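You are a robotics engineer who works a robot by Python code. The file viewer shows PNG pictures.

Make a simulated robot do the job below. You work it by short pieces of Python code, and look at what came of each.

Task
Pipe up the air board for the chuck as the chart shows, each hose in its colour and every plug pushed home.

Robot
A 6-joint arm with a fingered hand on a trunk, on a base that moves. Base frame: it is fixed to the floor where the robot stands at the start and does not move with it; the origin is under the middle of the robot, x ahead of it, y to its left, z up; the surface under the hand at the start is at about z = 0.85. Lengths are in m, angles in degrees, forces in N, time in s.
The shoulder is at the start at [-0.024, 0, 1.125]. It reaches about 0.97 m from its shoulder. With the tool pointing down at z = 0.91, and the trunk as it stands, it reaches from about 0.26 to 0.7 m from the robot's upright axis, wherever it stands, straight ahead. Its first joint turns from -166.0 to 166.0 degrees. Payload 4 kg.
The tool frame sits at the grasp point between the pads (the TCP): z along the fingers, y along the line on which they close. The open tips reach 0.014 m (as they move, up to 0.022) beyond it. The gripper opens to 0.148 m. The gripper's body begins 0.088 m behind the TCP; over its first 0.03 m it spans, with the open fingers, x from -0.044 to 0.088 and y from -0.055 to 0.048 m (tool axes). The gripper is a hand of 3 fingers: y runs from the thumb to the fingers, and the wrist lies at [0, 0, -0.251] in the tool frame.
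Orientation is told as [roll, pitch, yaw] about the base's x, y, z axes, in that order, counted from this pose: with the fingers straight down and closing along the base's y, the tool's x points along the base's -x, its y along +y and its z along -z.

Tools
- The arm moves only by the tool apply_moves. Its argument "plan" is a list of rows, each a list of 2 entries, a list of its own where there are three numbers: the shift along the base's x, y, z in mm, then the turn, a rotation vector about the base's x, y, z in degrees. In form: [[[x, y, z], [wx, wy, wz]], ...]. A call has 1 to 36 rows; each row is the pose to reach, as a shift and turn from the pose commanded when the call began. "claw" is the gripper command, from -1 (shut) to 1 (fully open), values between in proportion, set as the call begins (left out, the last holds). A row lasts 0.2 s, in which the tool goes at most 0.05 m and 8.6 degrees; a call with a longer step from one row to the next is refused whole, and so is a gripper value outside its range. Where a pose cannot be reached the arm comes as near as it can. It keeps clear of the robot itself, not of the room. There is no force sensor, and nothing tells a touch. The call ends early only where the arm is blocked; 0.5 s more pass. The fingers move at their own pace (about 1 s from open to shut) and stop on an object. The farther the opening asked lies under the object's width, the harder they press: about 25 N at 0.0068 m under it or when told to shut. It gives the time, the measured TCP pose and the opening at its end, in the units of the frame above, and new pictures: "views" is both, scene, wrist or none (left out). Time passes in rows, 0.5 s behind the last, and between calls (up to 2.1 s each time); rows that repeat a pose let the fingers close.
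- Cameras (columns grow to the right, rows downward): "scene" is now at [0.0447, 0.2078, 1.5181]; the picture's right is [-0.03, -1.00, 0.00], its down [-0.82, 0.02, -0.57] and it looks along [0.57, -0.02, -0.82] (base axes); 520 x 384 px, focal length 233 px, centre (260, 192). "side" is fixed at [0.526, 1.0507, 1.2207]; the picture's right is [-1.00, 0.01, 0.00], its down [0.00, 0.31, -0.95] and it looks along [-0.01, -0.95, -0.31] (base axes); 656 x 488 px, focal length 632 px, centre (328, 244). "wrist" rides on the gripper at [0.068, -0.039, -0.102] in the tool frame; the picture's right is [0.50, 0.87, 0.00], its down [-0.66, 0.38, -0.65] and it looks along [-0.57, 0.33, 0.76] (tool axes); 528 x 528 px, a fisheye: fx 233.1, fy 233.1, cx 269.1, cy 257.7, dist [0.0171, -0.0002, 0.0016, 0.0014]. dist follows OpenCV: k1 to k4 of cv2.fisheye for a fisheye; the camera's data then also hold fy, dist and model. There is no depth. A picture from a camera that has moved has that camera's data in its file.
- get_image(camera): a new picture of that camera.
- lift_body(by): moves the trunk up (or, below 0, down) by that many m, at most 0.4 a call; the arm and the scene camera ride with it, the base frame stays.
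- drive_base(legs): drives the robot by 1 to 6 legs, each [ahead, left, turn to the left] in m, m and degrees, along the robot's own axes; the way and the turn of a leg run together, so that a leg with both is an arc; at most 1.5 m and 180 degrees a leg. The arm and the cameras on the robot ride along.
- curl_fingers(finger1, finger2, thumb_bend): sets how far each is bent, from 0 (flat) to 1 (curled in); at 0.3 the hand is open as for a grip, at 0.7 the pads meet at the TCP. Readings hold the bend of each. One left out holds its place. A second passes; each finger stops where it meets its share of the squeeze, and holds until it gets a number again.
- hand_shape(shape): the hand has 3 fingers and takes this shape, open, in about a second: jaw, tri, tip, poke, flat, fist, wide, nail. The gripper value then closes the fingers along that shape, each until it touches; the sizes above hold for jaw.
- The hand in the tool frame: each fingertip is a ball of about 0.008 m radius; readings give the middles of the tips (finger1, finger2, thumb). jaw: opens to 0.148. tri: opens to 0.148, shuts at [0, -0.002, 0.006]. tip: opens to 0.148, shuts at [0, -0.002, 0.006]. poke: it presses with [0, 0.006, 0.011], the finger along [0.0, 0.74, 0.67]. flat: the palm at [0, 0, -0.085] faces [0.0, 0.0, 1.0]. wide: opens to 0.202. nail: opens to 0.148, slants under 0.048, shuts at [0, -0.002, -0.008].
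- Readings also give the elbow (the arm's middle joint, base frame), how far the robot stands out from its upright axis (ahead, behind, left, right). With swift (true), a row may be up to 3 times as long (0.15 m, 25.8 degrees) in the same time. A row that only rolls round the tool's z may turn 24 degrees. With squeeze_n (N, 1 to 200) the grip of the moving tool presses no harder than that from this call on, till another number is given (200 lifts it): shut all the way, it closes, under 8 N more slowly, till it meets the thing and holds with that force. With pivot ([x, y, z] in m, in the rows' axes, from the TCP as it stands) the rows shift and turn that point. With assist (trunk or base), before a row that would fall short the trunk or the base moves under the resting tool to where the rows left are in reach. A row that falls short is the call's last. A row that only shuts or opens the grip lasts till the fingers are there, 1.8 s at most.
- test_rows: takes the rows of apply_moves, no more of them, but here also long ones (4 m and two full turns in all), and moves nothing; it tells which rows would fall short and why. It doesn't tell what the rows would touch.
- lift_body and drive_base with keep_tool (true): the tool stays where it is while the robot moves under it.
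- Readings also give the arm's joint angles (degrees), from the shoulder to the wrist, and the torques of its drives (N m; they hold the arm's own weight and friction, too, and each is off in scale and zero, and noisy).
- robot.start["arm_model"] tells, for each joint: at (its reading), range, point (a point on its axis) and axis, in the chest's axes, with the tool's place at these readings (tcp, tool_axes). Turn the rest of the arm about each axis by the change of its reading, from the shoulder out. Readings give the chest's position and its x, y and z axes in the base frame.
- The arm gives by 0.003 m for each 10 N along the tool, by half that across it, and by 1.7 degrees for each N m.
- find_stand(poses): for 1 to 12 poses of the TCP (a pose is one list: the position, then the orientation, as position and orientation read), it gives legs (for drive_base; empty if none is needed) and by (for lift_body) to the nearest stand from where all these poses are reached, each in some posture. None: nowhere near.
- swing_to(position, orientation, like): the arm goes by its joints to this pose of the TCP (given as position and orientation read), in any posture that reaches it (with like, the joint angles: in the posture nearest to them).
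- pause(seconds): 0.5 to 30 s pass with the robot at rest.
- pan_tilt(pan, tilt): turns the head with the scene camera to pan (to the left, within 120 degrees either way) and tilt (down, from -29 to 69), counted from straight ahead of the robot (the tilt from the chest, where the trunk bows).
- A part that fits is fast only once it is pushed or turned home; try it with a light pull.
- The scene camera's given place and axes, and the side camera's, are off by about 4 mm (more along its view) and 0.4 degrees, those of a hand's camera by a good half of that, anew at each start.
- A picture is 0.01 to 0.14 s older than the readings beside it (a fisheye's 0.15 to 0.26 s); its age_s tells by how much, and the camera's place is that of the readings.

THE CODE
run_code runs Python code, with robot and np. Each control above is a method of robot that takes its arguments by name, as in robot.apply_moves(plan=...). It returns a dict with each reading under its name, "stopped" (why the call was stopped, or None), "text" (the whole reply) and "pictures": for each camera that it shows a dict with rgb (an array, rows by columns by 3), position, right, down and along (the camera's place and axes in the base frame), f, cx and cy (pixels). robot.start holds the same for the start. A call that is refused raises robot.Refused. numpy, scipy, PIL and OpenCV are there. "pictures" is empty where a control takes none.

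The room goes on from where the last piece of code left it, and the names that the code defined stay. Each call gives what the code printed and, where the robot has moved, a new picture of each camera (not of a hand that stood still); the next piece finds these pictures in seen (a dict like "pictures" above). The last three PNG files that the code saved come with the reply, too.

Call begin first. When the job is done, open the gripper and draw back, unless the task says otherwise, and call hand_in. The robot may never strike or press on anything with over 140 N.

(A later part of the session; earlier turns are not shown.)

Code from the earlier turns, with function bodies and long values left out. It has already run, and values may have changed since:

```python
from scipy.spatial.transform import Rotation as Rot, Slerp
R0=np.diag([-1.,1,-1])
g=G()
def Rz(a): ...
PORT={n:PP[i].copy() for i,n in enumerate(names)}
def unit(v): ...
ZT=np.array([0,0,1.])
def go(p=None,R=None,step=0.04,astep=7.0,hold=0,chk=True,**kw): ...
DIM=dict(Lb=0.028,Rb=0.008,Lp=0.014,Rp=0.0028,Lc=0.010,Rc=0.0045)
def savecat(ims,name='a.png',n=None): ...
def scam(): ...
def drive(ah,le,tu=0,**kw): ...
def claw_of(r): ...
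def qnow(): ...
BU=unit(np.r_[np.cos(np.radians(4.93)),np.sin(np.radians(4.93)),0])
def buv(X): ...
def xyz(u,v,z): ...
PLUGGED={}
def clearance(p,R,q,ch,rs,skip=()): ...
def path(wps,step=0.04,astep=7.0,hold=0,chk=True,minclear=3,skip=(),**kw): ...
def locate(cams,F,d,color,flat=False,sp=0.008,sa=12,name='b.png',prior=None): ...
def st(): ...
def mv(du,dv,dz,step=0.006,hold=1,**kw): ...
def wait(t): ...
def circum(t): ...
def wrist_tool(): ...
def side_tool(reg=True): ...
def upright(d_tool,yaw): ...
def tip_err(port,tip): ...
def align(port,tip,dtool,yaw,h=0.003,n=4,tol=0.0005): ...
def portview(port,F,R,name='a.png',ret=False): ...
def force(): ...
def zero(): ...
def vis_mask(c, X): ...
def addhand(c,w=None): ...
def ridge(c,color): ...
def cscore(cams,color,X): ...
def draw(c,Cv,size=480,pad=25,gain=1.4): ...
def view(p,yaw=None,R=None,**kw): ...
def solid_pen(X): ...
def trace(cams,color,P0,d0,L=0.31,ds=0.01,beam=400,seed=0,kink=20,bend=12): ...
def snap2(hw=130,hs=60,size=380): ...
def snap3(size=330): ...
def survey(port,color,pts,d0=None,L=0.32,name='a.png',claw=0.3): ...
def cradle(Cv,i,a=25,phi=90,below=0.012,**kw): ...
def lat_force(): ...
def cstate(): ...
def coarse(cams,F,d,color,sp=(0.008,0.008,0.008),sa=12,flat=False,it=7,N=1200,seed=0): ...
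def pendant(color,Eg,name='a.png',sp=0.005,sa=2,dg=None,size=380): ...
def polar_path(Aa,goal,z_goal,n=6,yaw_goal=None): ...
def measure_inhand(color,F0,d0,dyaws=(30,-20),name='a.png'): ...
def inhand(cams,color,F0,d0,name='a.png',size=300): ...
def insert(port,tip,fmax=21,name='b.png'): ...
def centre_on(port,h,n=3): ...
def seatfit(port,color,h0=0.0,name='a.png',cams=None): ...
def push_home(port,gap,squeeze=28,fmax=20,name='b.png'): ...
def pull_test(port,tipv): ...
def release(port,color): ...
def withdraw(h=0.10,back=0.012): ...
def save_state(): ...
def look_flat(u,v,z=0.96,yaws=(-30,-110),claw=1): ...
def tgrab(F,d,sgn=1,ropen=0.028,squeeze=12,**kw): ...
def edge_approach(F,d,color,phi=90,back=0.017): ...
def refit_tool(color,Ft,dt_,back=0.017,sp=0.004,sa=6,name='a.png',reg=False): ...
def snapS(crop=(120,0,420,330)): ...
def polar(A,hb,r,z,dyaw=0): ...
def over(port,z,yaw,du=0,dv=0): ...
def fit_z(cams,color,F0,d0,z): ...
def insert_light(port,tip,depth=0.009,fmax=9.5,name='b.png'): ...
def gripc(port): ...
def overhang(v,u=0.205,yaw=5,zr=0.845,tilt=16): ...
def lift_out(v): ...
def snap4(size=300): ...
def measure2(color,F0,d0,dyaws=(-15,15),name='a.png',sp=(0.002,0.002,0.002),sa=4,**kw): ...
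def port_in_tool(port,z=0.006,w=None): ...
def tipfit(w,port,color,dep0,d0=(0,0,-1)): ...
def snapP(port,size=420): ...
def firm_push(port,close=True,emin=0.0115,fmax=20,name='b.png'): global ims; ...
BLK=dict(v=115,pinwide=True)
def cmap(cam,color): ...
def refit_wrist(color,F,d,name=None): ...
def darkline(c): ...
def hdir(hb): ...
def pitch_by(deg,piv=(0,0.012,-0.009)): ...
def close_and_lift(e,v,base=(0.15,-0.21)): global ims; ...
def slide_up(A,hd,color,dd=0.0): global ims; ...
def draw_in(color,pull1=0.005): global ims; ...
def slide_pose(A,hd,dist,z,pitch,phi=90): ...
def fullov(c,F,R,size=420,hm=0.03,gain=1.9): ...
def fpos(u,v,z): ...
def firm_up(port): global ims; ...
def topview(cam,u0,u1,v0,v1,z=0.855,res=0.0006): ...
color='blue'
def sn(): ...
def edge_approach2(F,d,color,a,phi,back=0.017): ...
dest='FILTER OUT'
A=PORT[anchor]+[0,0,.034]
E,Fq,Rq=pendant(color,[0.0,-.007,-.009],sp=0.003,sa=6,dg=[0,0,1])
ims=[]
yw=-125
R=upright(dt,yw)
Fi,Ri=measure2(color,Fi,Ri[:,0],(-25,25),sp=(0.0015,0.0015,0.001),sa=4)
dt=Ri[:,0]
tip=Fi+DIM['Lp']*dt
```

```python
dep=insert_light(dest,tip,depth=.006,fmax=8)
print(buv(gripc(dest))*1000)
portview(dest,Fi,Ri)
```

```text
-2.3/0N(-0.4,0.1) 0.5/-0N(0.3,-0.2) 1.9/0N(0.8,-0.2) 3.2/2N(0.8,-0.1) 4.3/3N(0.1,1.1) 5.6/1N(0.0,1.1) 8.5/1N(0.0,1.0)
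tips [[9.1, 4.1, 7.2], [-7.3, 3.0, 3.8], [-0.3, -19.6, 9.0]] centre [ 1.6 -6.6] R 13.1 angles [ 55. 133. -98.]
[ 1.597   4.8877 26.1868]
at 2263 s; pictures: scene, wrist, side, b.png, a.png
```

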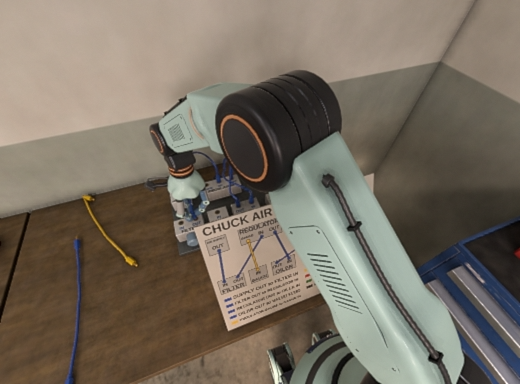

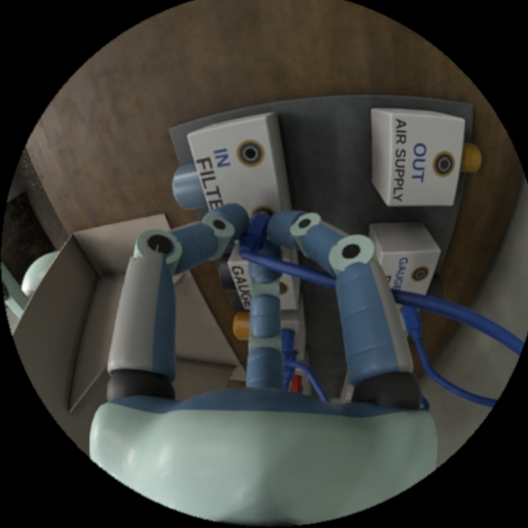

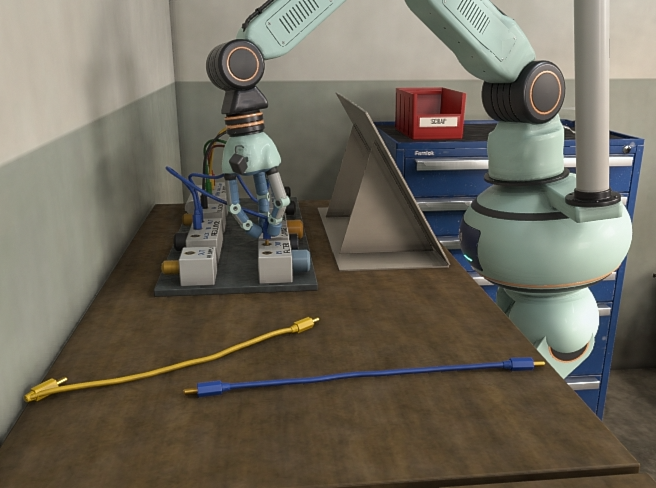

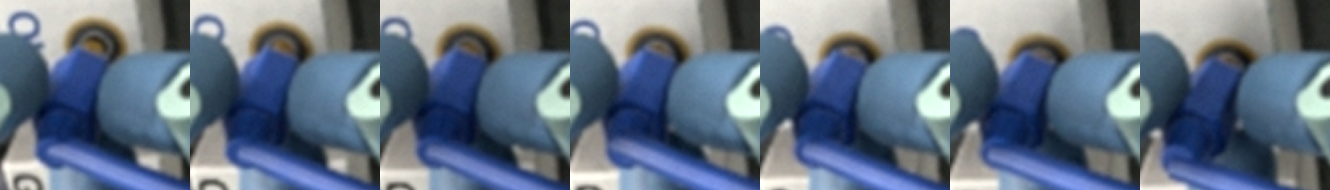

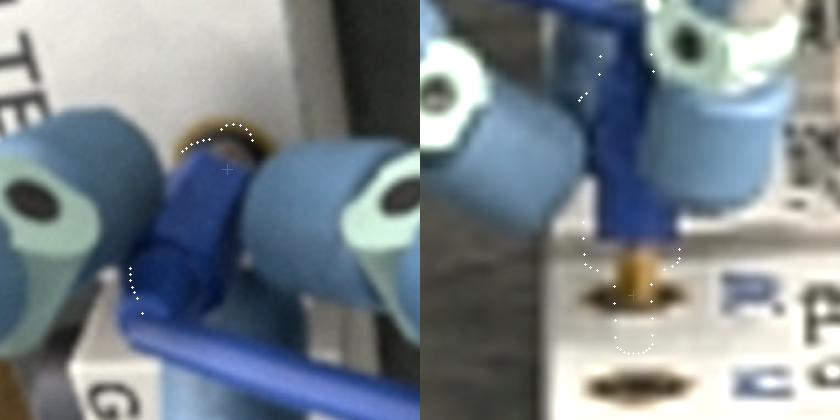

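```python
def right_up(port,yaw,frs=(0.25,0.5,0.75,1.0),k=0.5):
    global ims; ims=[]
    Rgoal=Rz(yaw)@R0; Rs=g.R.copy(); rv=Rot.from_matrix(Rgoal@Rs.T).as_rotvec(); print('turn %.1f'%np.degrees(np.linalg.norm(rv)))
    for fr in frs:
        e=gripc(port); c=np.r_[circum(np.array(g.last['fingertips'])),0.006]
        Rn=Rot.from_rotvec(rv*fr).as_matrix()@Rs
        pc=g.p+g.R@c-k*e*[1,1,0]
        go(pc-Rn@c,Rn,astep=2,hold=2,quiet=True,chk=False)
        e=gripc(port); print(fr,(buv(e)*1000).round(1),'%.1f N'%force()); cstate(); snap3(300)
    savecat(ims)
right_up(dest,yw,k=0.4)
```

```text
turn 8.4
0.25 [ 0.9  2.5 24.7] 0.3 N
tips [[9.1, 4.1, 7.2], [-7.3, 3.0, 3.8], [-0.3, -19.6, 9.0]] centre [ 1.6 -6.6] R 13.1 angles [ 55. 133. -98.]
0.5 [ 0.3 -1.6 24.7] 1.3 N
tips [[9.1, 4.1, 7.2], [-9.0, 6.0, 6.4], [-0.2, -18.6, 8.1]] centre [-1. -5.] R 13.6 angles [ 42. 126. -87.]
0.75 [ 1.1  0.1 24.9] 1.2 N
tips [[9.1, 4.1, 7.2], [-9.6, 3.9, 6.1], [-0.1, -17.7, 8.9]] centre [-0.2 -4.8] R 12.9 angles [ 44. 137. -90.]
1.0 [ 0.5 -0.4 24.6] 2.2 N
tips [[9.1, 4.1, 7.2], [-9.6, 3.9, 6.1], [-0.1, -17.7, 8.9]] centre [-0.2 -4.8] R 12.9 angles [ 44. 137. -90.]
at 2267 s; pictures: scene, wrist, side, a.png
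```

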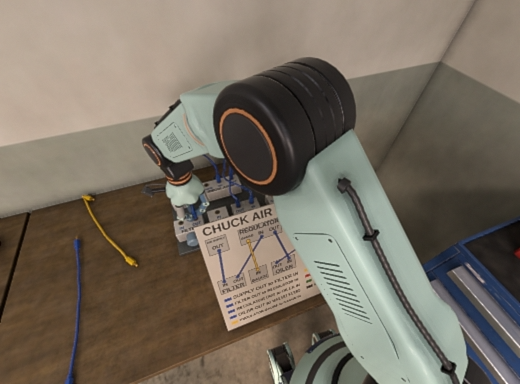

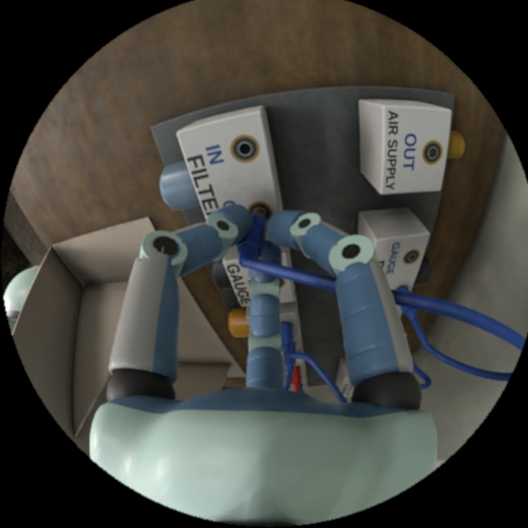

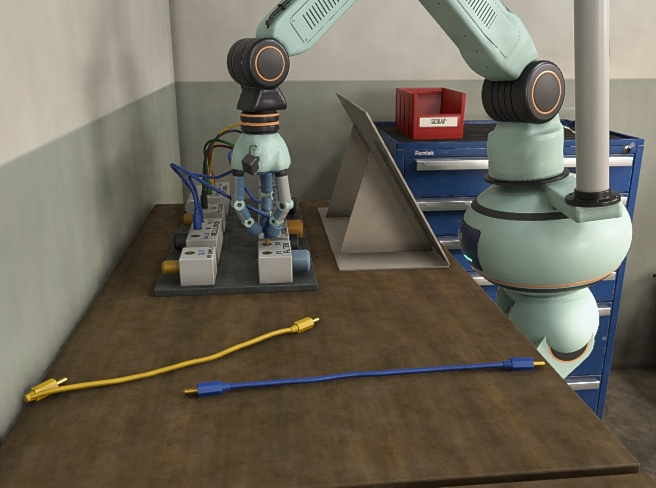

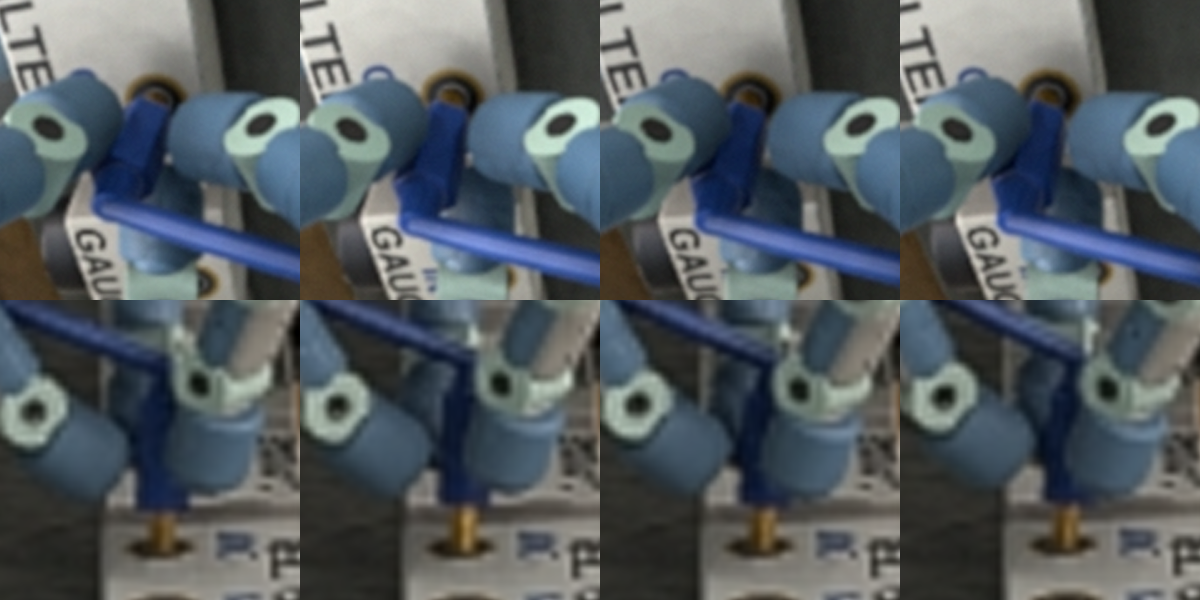

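```python
firm_up(dest)
```

```text
tips [[4.4, 2.4, 4.6], [-8.2, 6.0, 5.4], [-0.3, -14.4, 7.2]] centre [-4.3 -4.2] R 10.9 angles [ 37. 111. -69.]
12 [-2.2 -4.2 24.9] -0.0 N
tips [[4.4, 2.4, 4.6], [-8.4, 7.8, 5.4], [-0.1, -13.7, 5.6]] centre [-5.6 -3.5] R 11.6 angles [ 30. 104. -62.]
18 [-1.3 -2.3 24.4] 1.2 N
tips [[2.5, 2.5, 5.7], [-6.9, 6.8, 4.6], [0.4, -12.6, 5.6]] centre [-6.2 -4. ] R 10.8 angles [ 37.  94. -53.]
25 [-0.7 -0.5 24.5] -0.2 N
at 2274 s; pictures: scene, wrist, side, a.png
```

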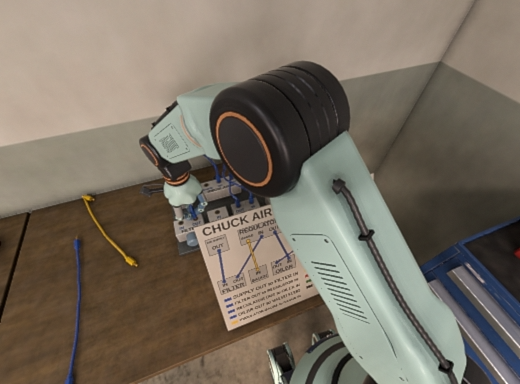

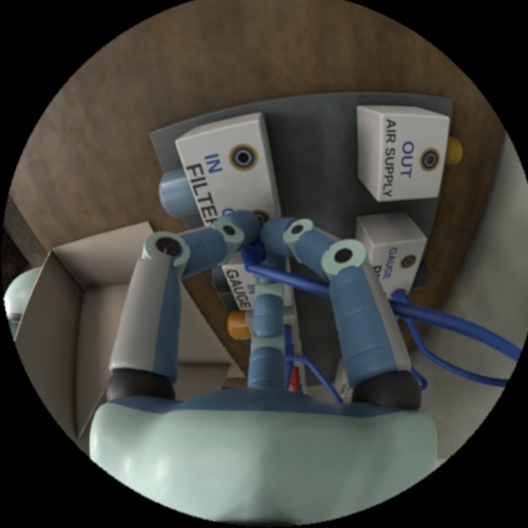

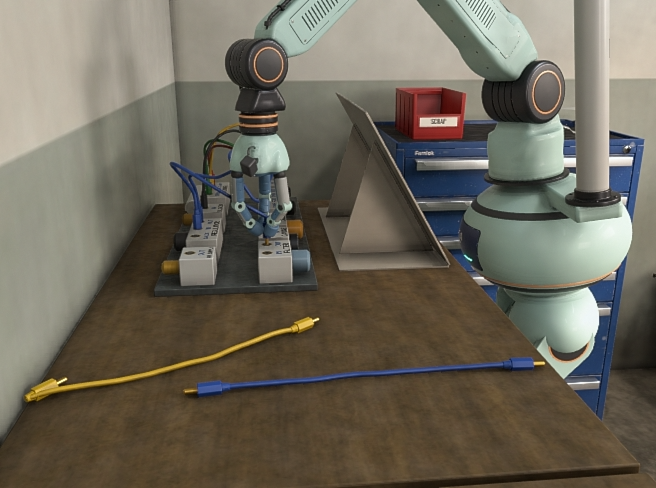

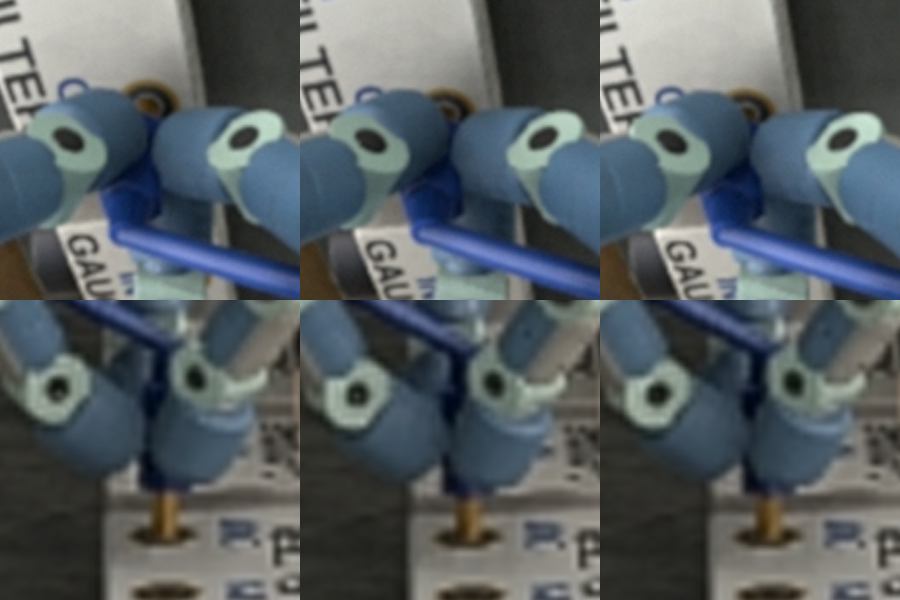

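```python
tipv=firm_push(dest,close=False)
ims=[]; snap3(420); savecat(ims,'a.png')
```

```text
[-0.7 -0.5 24.5] -0 N
[ 0.3  0.4 24.5] -0 N
23.9/2N(0.6,0.3) 22.3/4N(0.2,0.1) 21.6/5N(0.5,0.0) 20.3/3N(0.5,0.1) 17.8/6N(0.8,-0.2) 16.9/8N(0.9,-0.0) 16.0/11N(0.7,0.2) 15.2/14N(0.6,0.1) 14.4/15N(2.4,1.3) 13.2/15N(2.3,1.2) 10.3/20N(1.6,-0.2)
tips [[3.6, 3.3, 3.8], [-7.1, 7.9, 5.0], [0.0, -12.3, 6.0]] centre [-5.4 -2.8] R 10.9 angles [ 34.  99. -60.]
at 2280 s; pictures: scene, wrist, side, b.png, a.png
```

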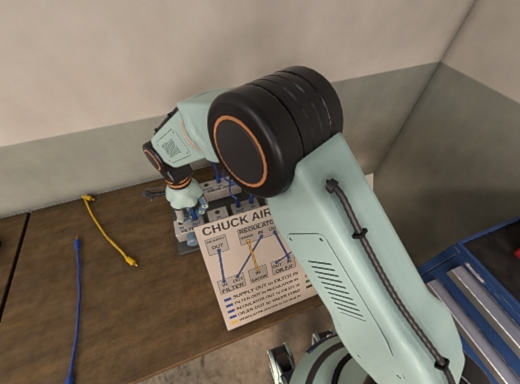

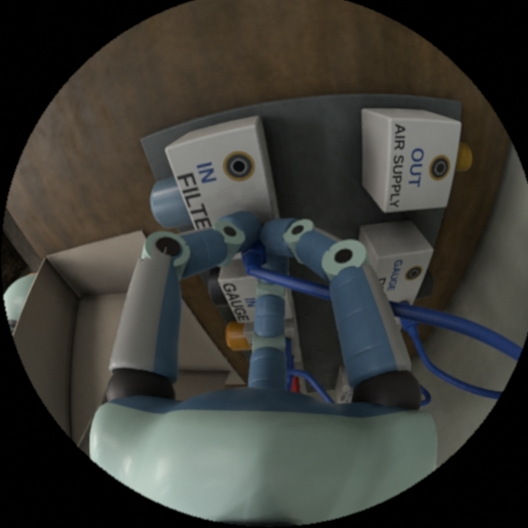

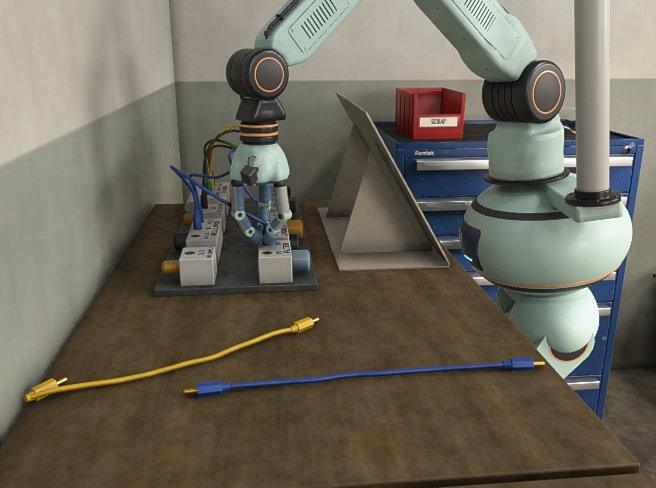

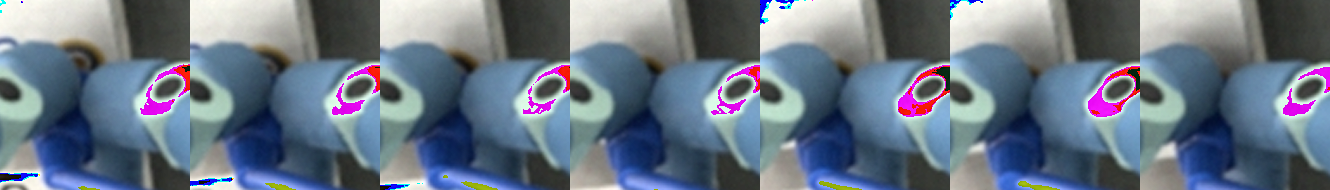

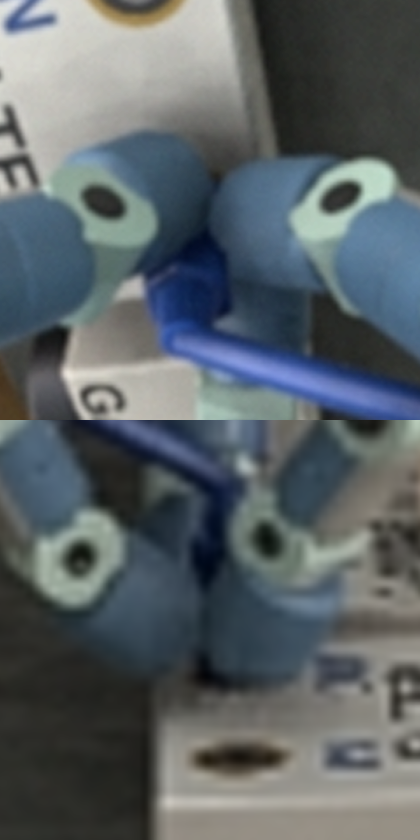

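```python
log=[]
for k in range(10):
    f=force(); go(g.p+[0,0,0.004 if f>9 else 0.0018 if f>2 else 0.001],hold=1,quiet=True,chk=False); e=gripc(dest); log.append('%.1f/%.0fN'%(e[2]*1000,force()))
    if force()<-3.5: break
print(' '.join(log))
go(g.p+[0,0,-0.002],hold=1,quiet=True,chk=False)
go(hold=4,claw=claw_of(0.022),quiet=True,chk=False); PLUGGED[dest]=color
e=gripc(dest); go(g.p-e*[1,1,0]+[0,0,0.008],hold=2,quiet=True,chk=False)
gap=seatfit(dest,color,0.0)
```

```text
10.6/11N 11.1/4N 11.4/1N 11.5/-1N 11.8/-6N
FILTER OUT gap -6.7 mm tilt [0.9 0.1]
at 2286 s; pictures: scene, wrist, side, a.png
```

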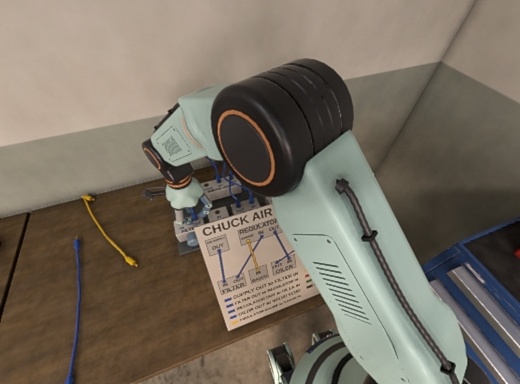

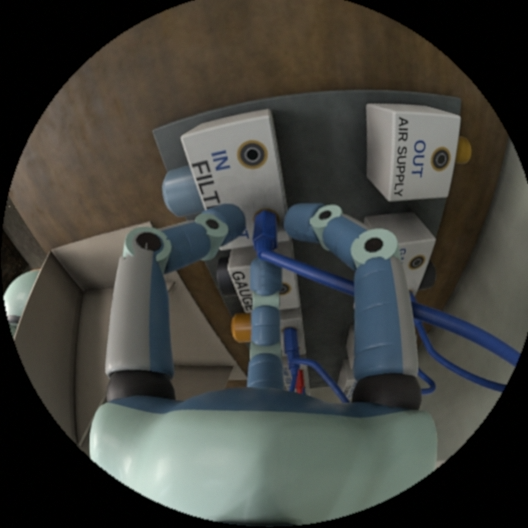

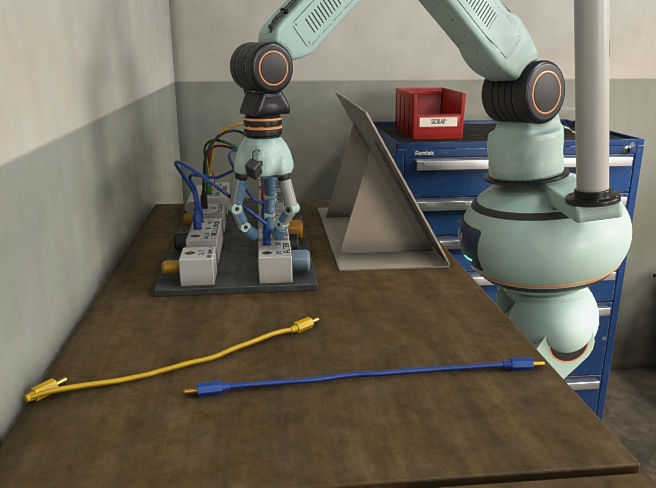

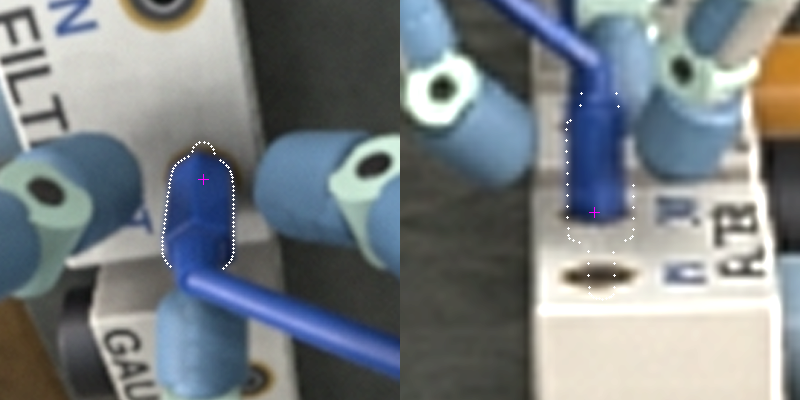

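```python
ims=[]
go(hold=2,claw=claw_of(0.028),quiet=True,chk=False)
for dz in (25,40,60):
    mv(-4,4,dz,step=0.012,chk=False); snap2(150,90,330)
savecat(ims,'b.png')
gap=seatfit(dest,color,0.0); save_state()
```

```text
FILTER OUT gap -1.1 mm tilt [-0.6 -3.6]
at 2291 s; pictures: scene, wrist, side, b.png, a.png
```

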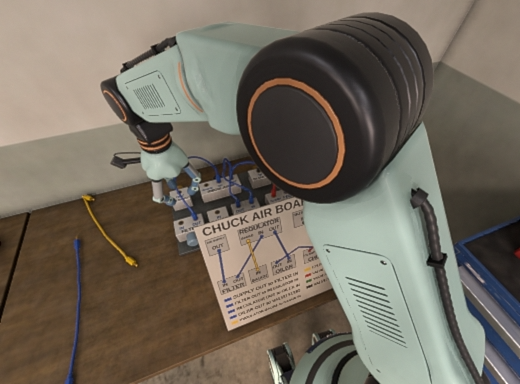

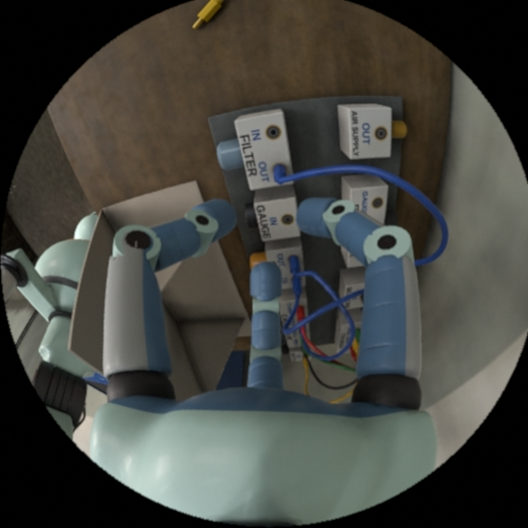

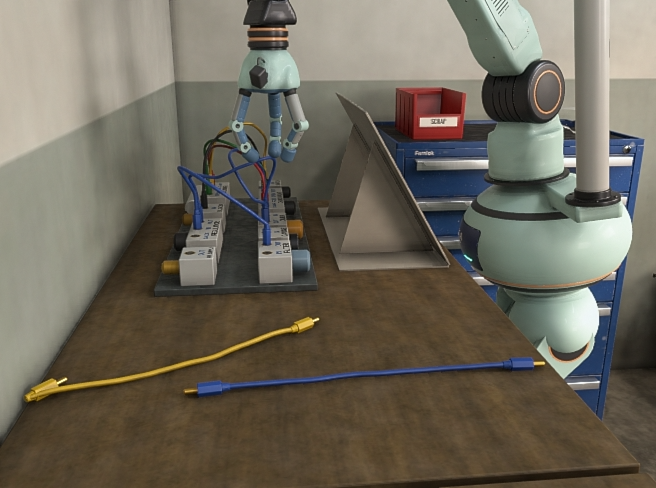

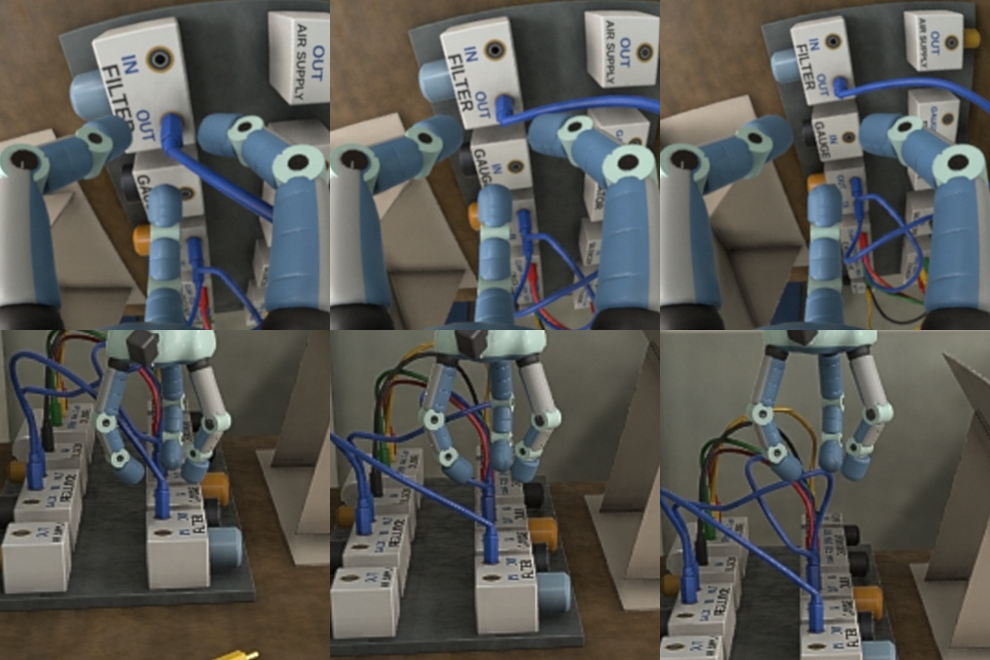

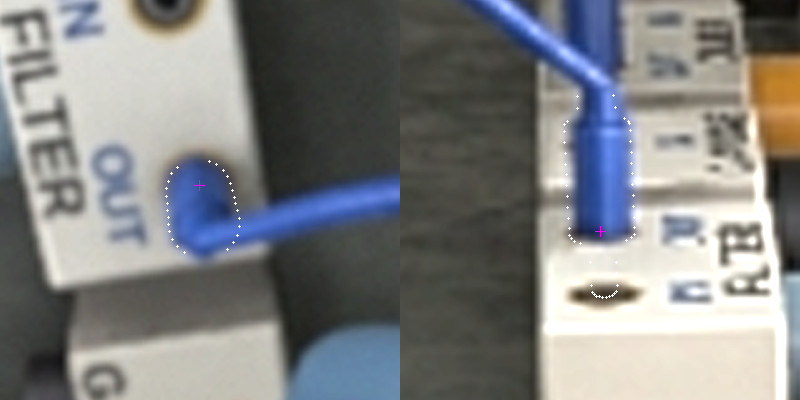

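```python
cams=[view(xyz(.66,.03,1.09),-150,claw=.3),view(xyz(.68,.0,1.09),-100),view(xyz(.69,-.01,1.09),-35),addhand(scam())]
CB2=trace(cams,'blue',PORT['FILTER OUT']+[0,0,0.034],unit(BU+0.6*ZT),L=0.31)
print((buv(CB2)[::2]*1000).round(0).tolist())
savecat([draw(c,CB2,400) for c in cams],'a.png')
```

```text
[[616.0, 17.0, 941.0], [630.0, 24.0, 954.0], [644.0, 31.0, 966.0], [658.0, 37.0, 979.0], [673.0, 41.0, 992.0], [689.0, 41.0, 1004.0], [706.0, 37.0, 1013.0], [720.0, 27.0, 1023.0], [734.0, 14.0, 1028.0], [746.0, -2.0, 1029.0], [752.0, -20.0, 1026.0], [752.0, -39.0, 1020.0], [748.0, -55.0, 1010.0], [744.0, -69.0, 996.0], [739.0, -79.0, 979.0], [737.0, -84.0, 960.0]]
at 2297 s; pictures: scene, wrist, side, a.png
```

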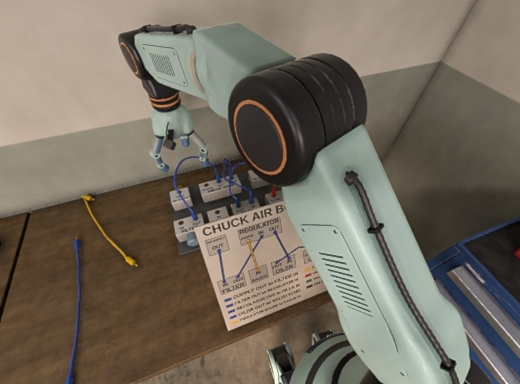

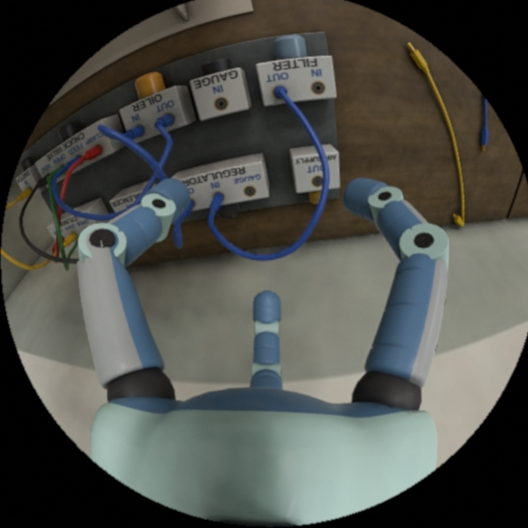

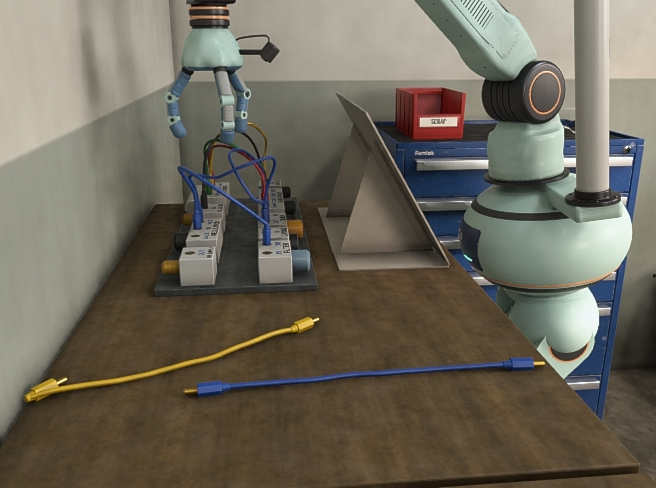

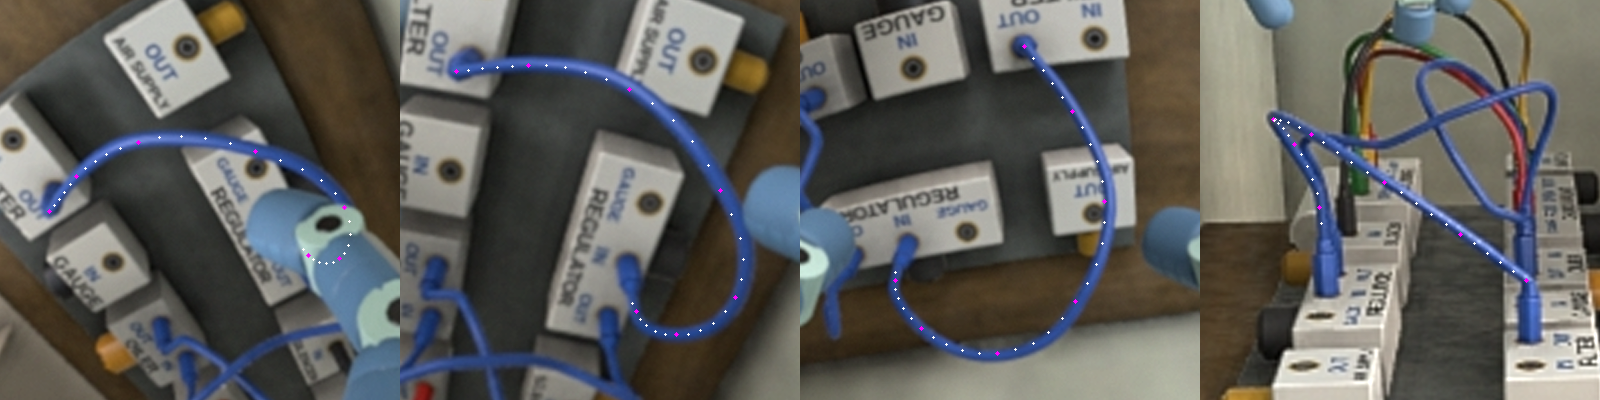

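```python
ims=[]
go(xyz(.70,.09,1.08),Rz(-150)@R0,quiet=True,claw=claw_of(.016))
go(xyz(.735,.10,1.03),None,step=0.02,quiet=True); go(xyz(.74,.10,.97),None,step=0.015,quiet=True); zero(); snapS((100,60,380,368))
go(xyz(.735,.03,.97),None,step=0.008,quiet=True); snapS((100,60,380,368)); print(lat_force())
go(xyz(.70,-.025,.975),None,step=0.008,hold=3,quiet=True); snapS((100,60,380,368)); print(lat_force())
go(xyz(.735,.06,.98),None,step=0.01,hold=3,quiet=True); snapS((100,60,380,368))
savecat(ims)
```

```text
0.8248922129840731
1.2828633062411134
at 2311 s; pictures: scene, wrist, side, a.png
```

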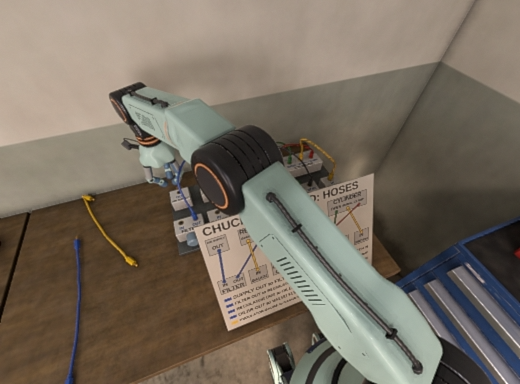

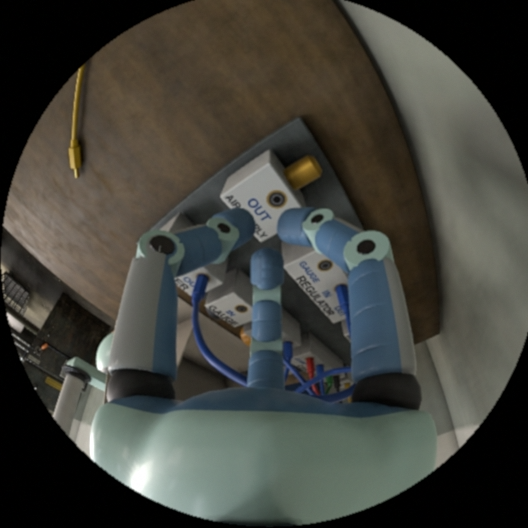

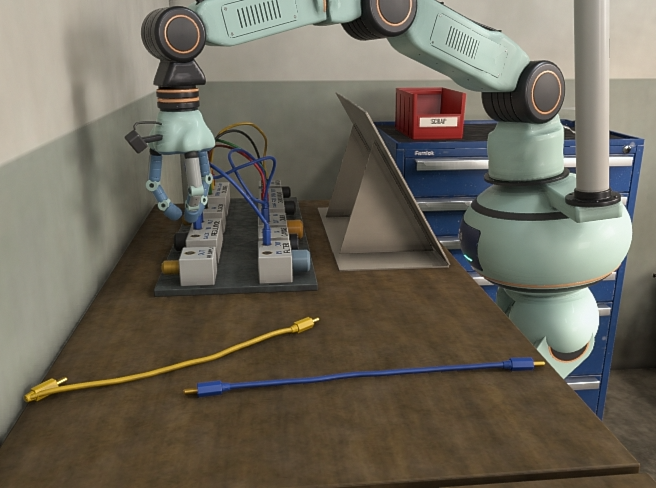

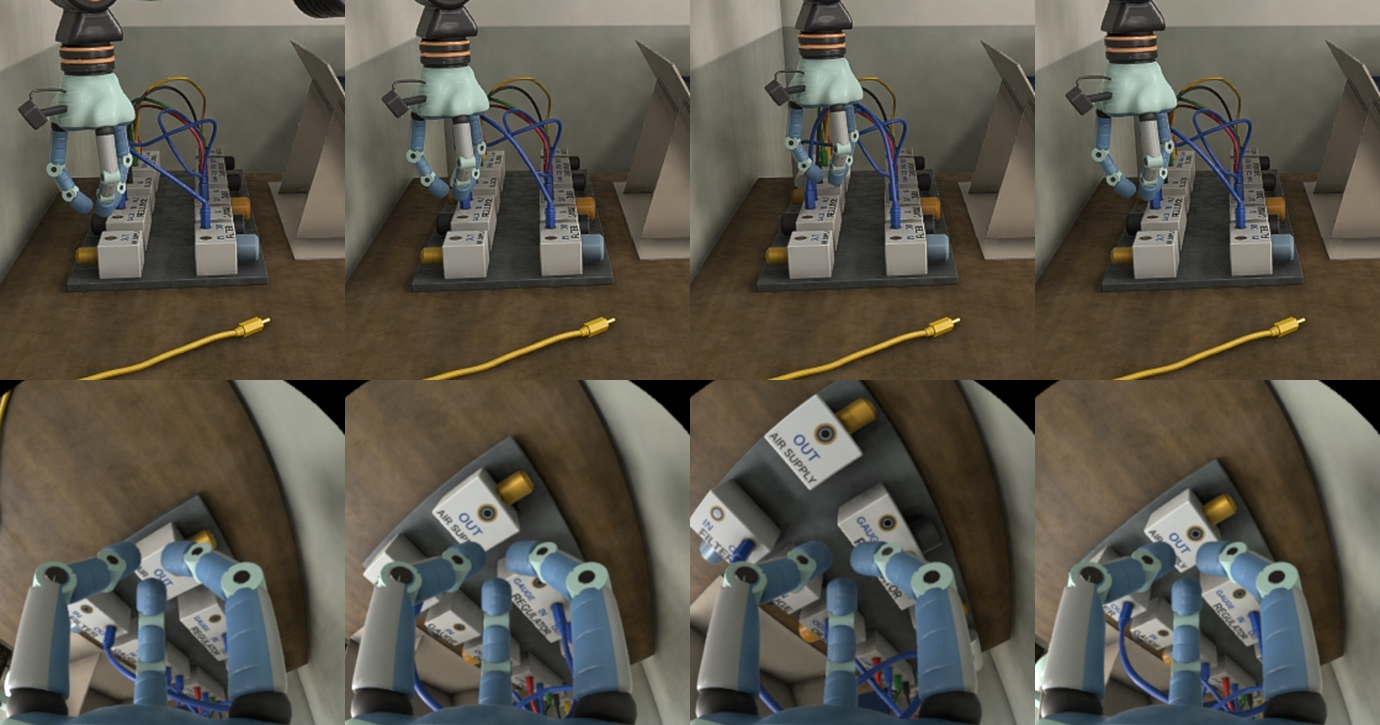

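```python
go(xyz(.72,.11,.99),None,step=0.01,quiet=True); go(xyz(.66,.16,1.03),Rz(-120)@R0,step=0.02,quiet=True)
color='yellow'; BLK['pinwide']=False
cams=[view(xyz(.57,.20,.96),-110,claw=.5),view(xyz(.56,.22,.96),-30)]
Fp,Rp=locate(cams,xyz(.56,.217,.858),hdir(220),'yellow',flat=True,sp=0.008)
print(buv(Rp[:,0]))
savecat([topview(c,.27,.87,.05,.52,res=0.0008) for c in cams])
```

```text
fit F [0.5402 0.2647 0.8578] d [-0.7237 -0.6901  0.0004] n [108, 90] med px 0.31 
  coarse score 1.58 uv [0.561  0.2173 0.8578]
[-0.7803 -0.6254  0.0004]
at 2318 s; pictures: scene, wrist, side, b.png, a.png
```

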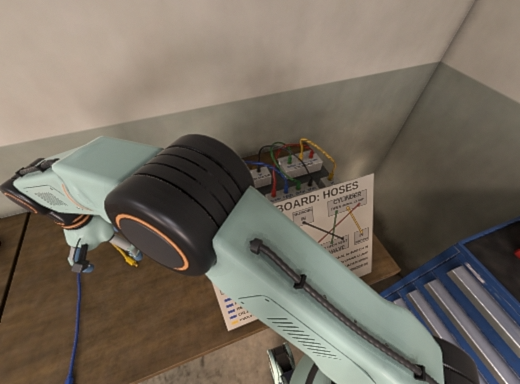

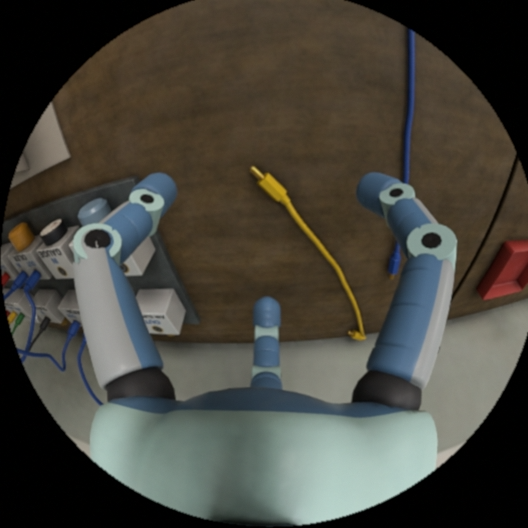

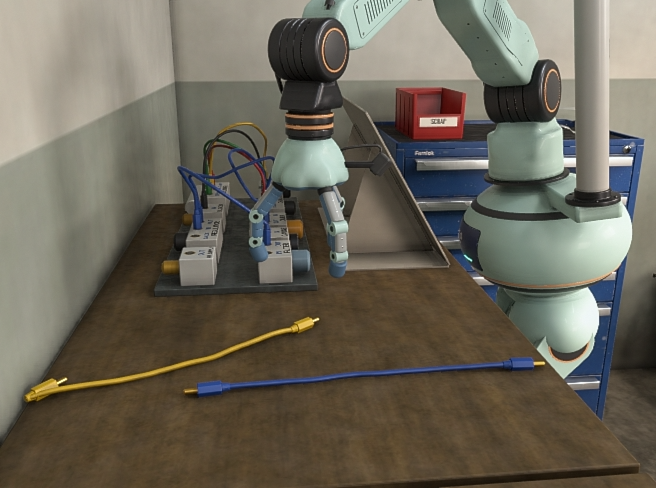

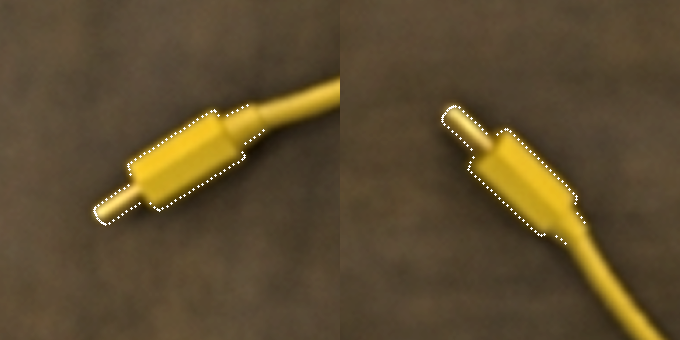

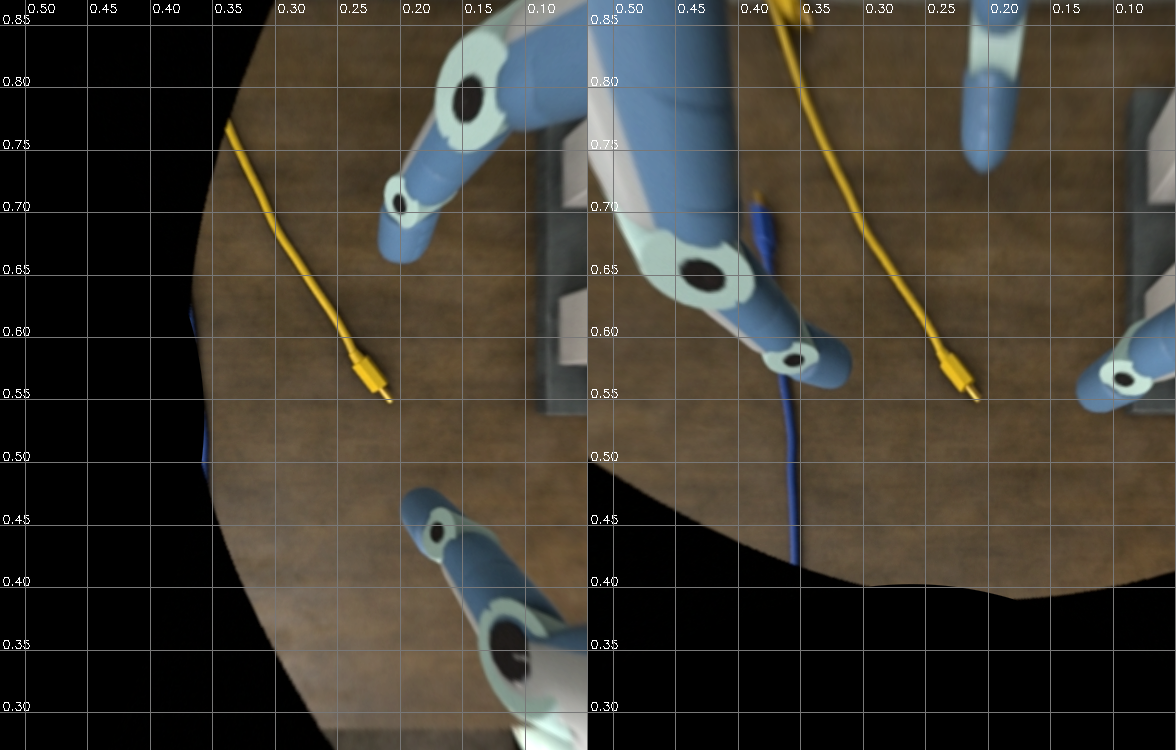

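```python
go(xyz(.56,.22,.95),Rz(35)@R0,claw=claw_of(.026),quiet=True); go(hold=2,chk=False,quiet=True)
tgrab(Fp,Rp[:,0],sgn=1,ropen=.026)
path([(xyz(.50,.20,.878),Rz(30)@R0),(xyz(.40,.20,.878),Rz(18)@R0)],step=0.012,astep=4,quiet=True); st()
b=np.array(g.last['robot x, y, heading'])
drive(0.06-b[0],-0.255-b[1],keep_tool=True); st()
vv=0.215
cams=overhang(vv,u=.206,yaw=12)
Fe,Re=locate(cams,xyz(.199,vv-0.005,.82),hdir(188)*.88+[0,0,-.47],color,sp=.014,sa=15); print(buv(Re[:,0]))
```

```text
tips(tool) [[9.7, 7.4, 4.6], [-11.6, 8.5, 5.2], [-0.8, -15.5, 6.1]] open 0.0141 tq [-1.97, -23.34, 0.31, -5.6, 0.08, 0.21, 0.01]
tips(tool) [[10.8, 7.0, 6.2], [-9.6, 4.0, 3.9], [-0.2, -10.6, 3.6]] open 0.0111 tq [-2.22, -24.85, 0.47, -6.44, 0.08, 0.11, 0.02]
tips(tool) [[10.8, 7.0, 6.2], [-9.6, 4.0, 3.9], [-0.2, -10.6, 3.6]] open 0.0117 tq [-2.08, -19.82, 0.31, -5.12, 0.17, 0.17, -0.05]
base [0.0671, -0.2531, -0.2] chest [0.0097, -0.2521, 1.1297] tcp [0.3848, 0.2371, 0.878] None
tips(tool) [[11.1, 7.5, 4.8], [-9.6, 4.0, 3.9], [-0.2, -10.6, 3.6]] open 0.0117 tq [-2.18, -23.42, 0.38, -6.07, 0.18, 0.06, -0.01]
tips(tool) [[11.1, 7.5, 4.8], [-9.6, 4.0, 3.9], [-0.2, -10.6, 3.6]] open 0.0117 tq [-1.67, -19.6, 0.38, -5.09, 0.17, 0.19, -0.02]
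fit F [0.1969 0.2359 0.7865] d [-0.0704 -0.1026 -0.9922] n [33, 40, 53] med px 0.41 
  coarse score 0.99 uv [0.2165 0.2181 0.7865]
[-0.079  -0.0961 -0.9922]
at 2346 s; pictures: scene, wrist, side, b.png
```

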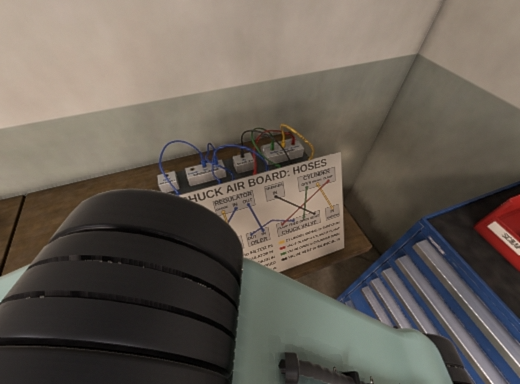

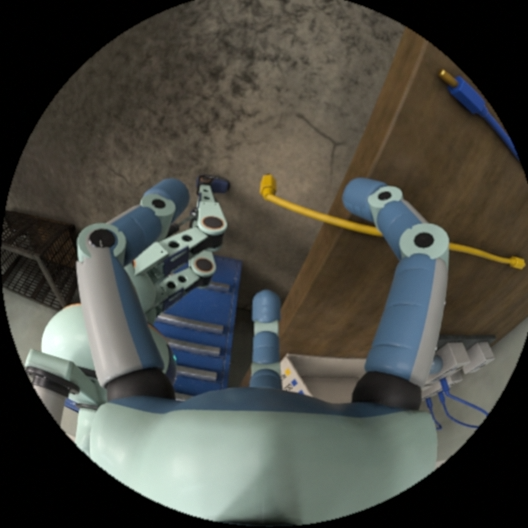

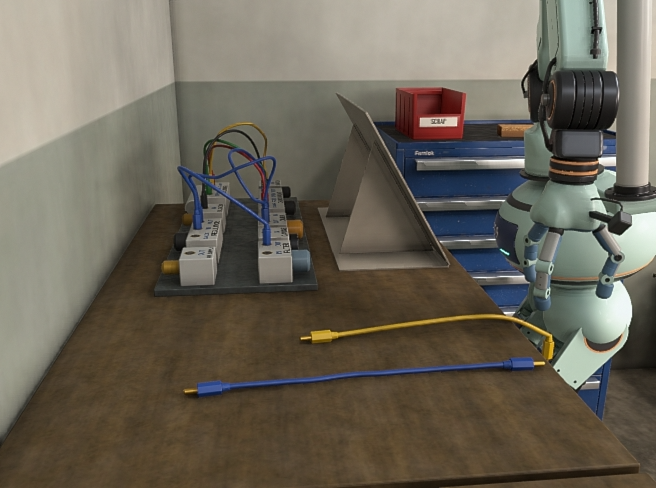

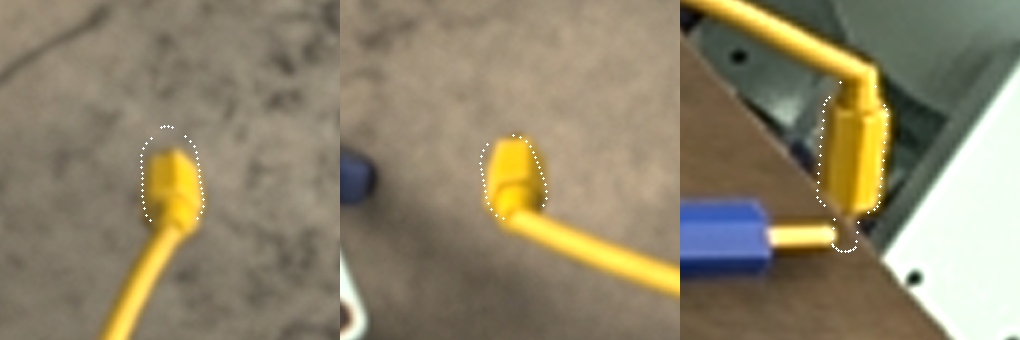

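```python
cams2=cams+[view(xyz(.225,.225,.88),-50),view(xyz(.215,.215,.88),-140)]
Fe,Re=locate(cams2,xyz(.213,.217,.786),np.array([0,0,-1.]),color,sp=.004,sa=2,prior=lambda F,R:R[:2,0]/0.01); print(buv(Re[:,0]))
CY=trace(cams2,'yellow',Fe+[0,0,0.0343],unit(BU+0.5*ZT),L=0.12); print((buv(CY)*1000).round(0).tolist())
for y in (-85,-75,-65):
    Rg=Rz(y)@R0; pg=Fe+[0,0,0.017+0.006]; print(y,clearance(pg,Rg,None,None,[0.022]*3)[0])
```

```text
fit F [0.1981 0.2385 0.7875] d [-0.0315 -0.0008 -0.9995] n [38, 45, 55, 48, 40] med px 0.56 
  coarse score 1.22 uv [0.2179 0.2206 0.7875]
[-0.0315  0.0019 -0.9995]
[[218.0, 221.0, 822.0], [227.0, 220.0, 826.0], [236.0, 221.0, 831.0], [244.0, 222.0, 836.0], [253.0, 224.0, 841.0], [261.0, 226.0, 846.0], [270.0, 228.0, 850.0], [279.0, 230.0, 853.0], [288.0, 232.0, 857.0], [298.0, 234.0, 860.0], [307.0, 236.0, 862.0], [317.0, 239.0, 864.0], [326.0, 242.0, 866.0]]
-85 (24.8, 'table', 'f2')
-75 (18.3, 'table', 'f2')
-65 (12.7, 'table', 'f2')
at 2352 s; pictures: scene, wrist, side, b.png
```

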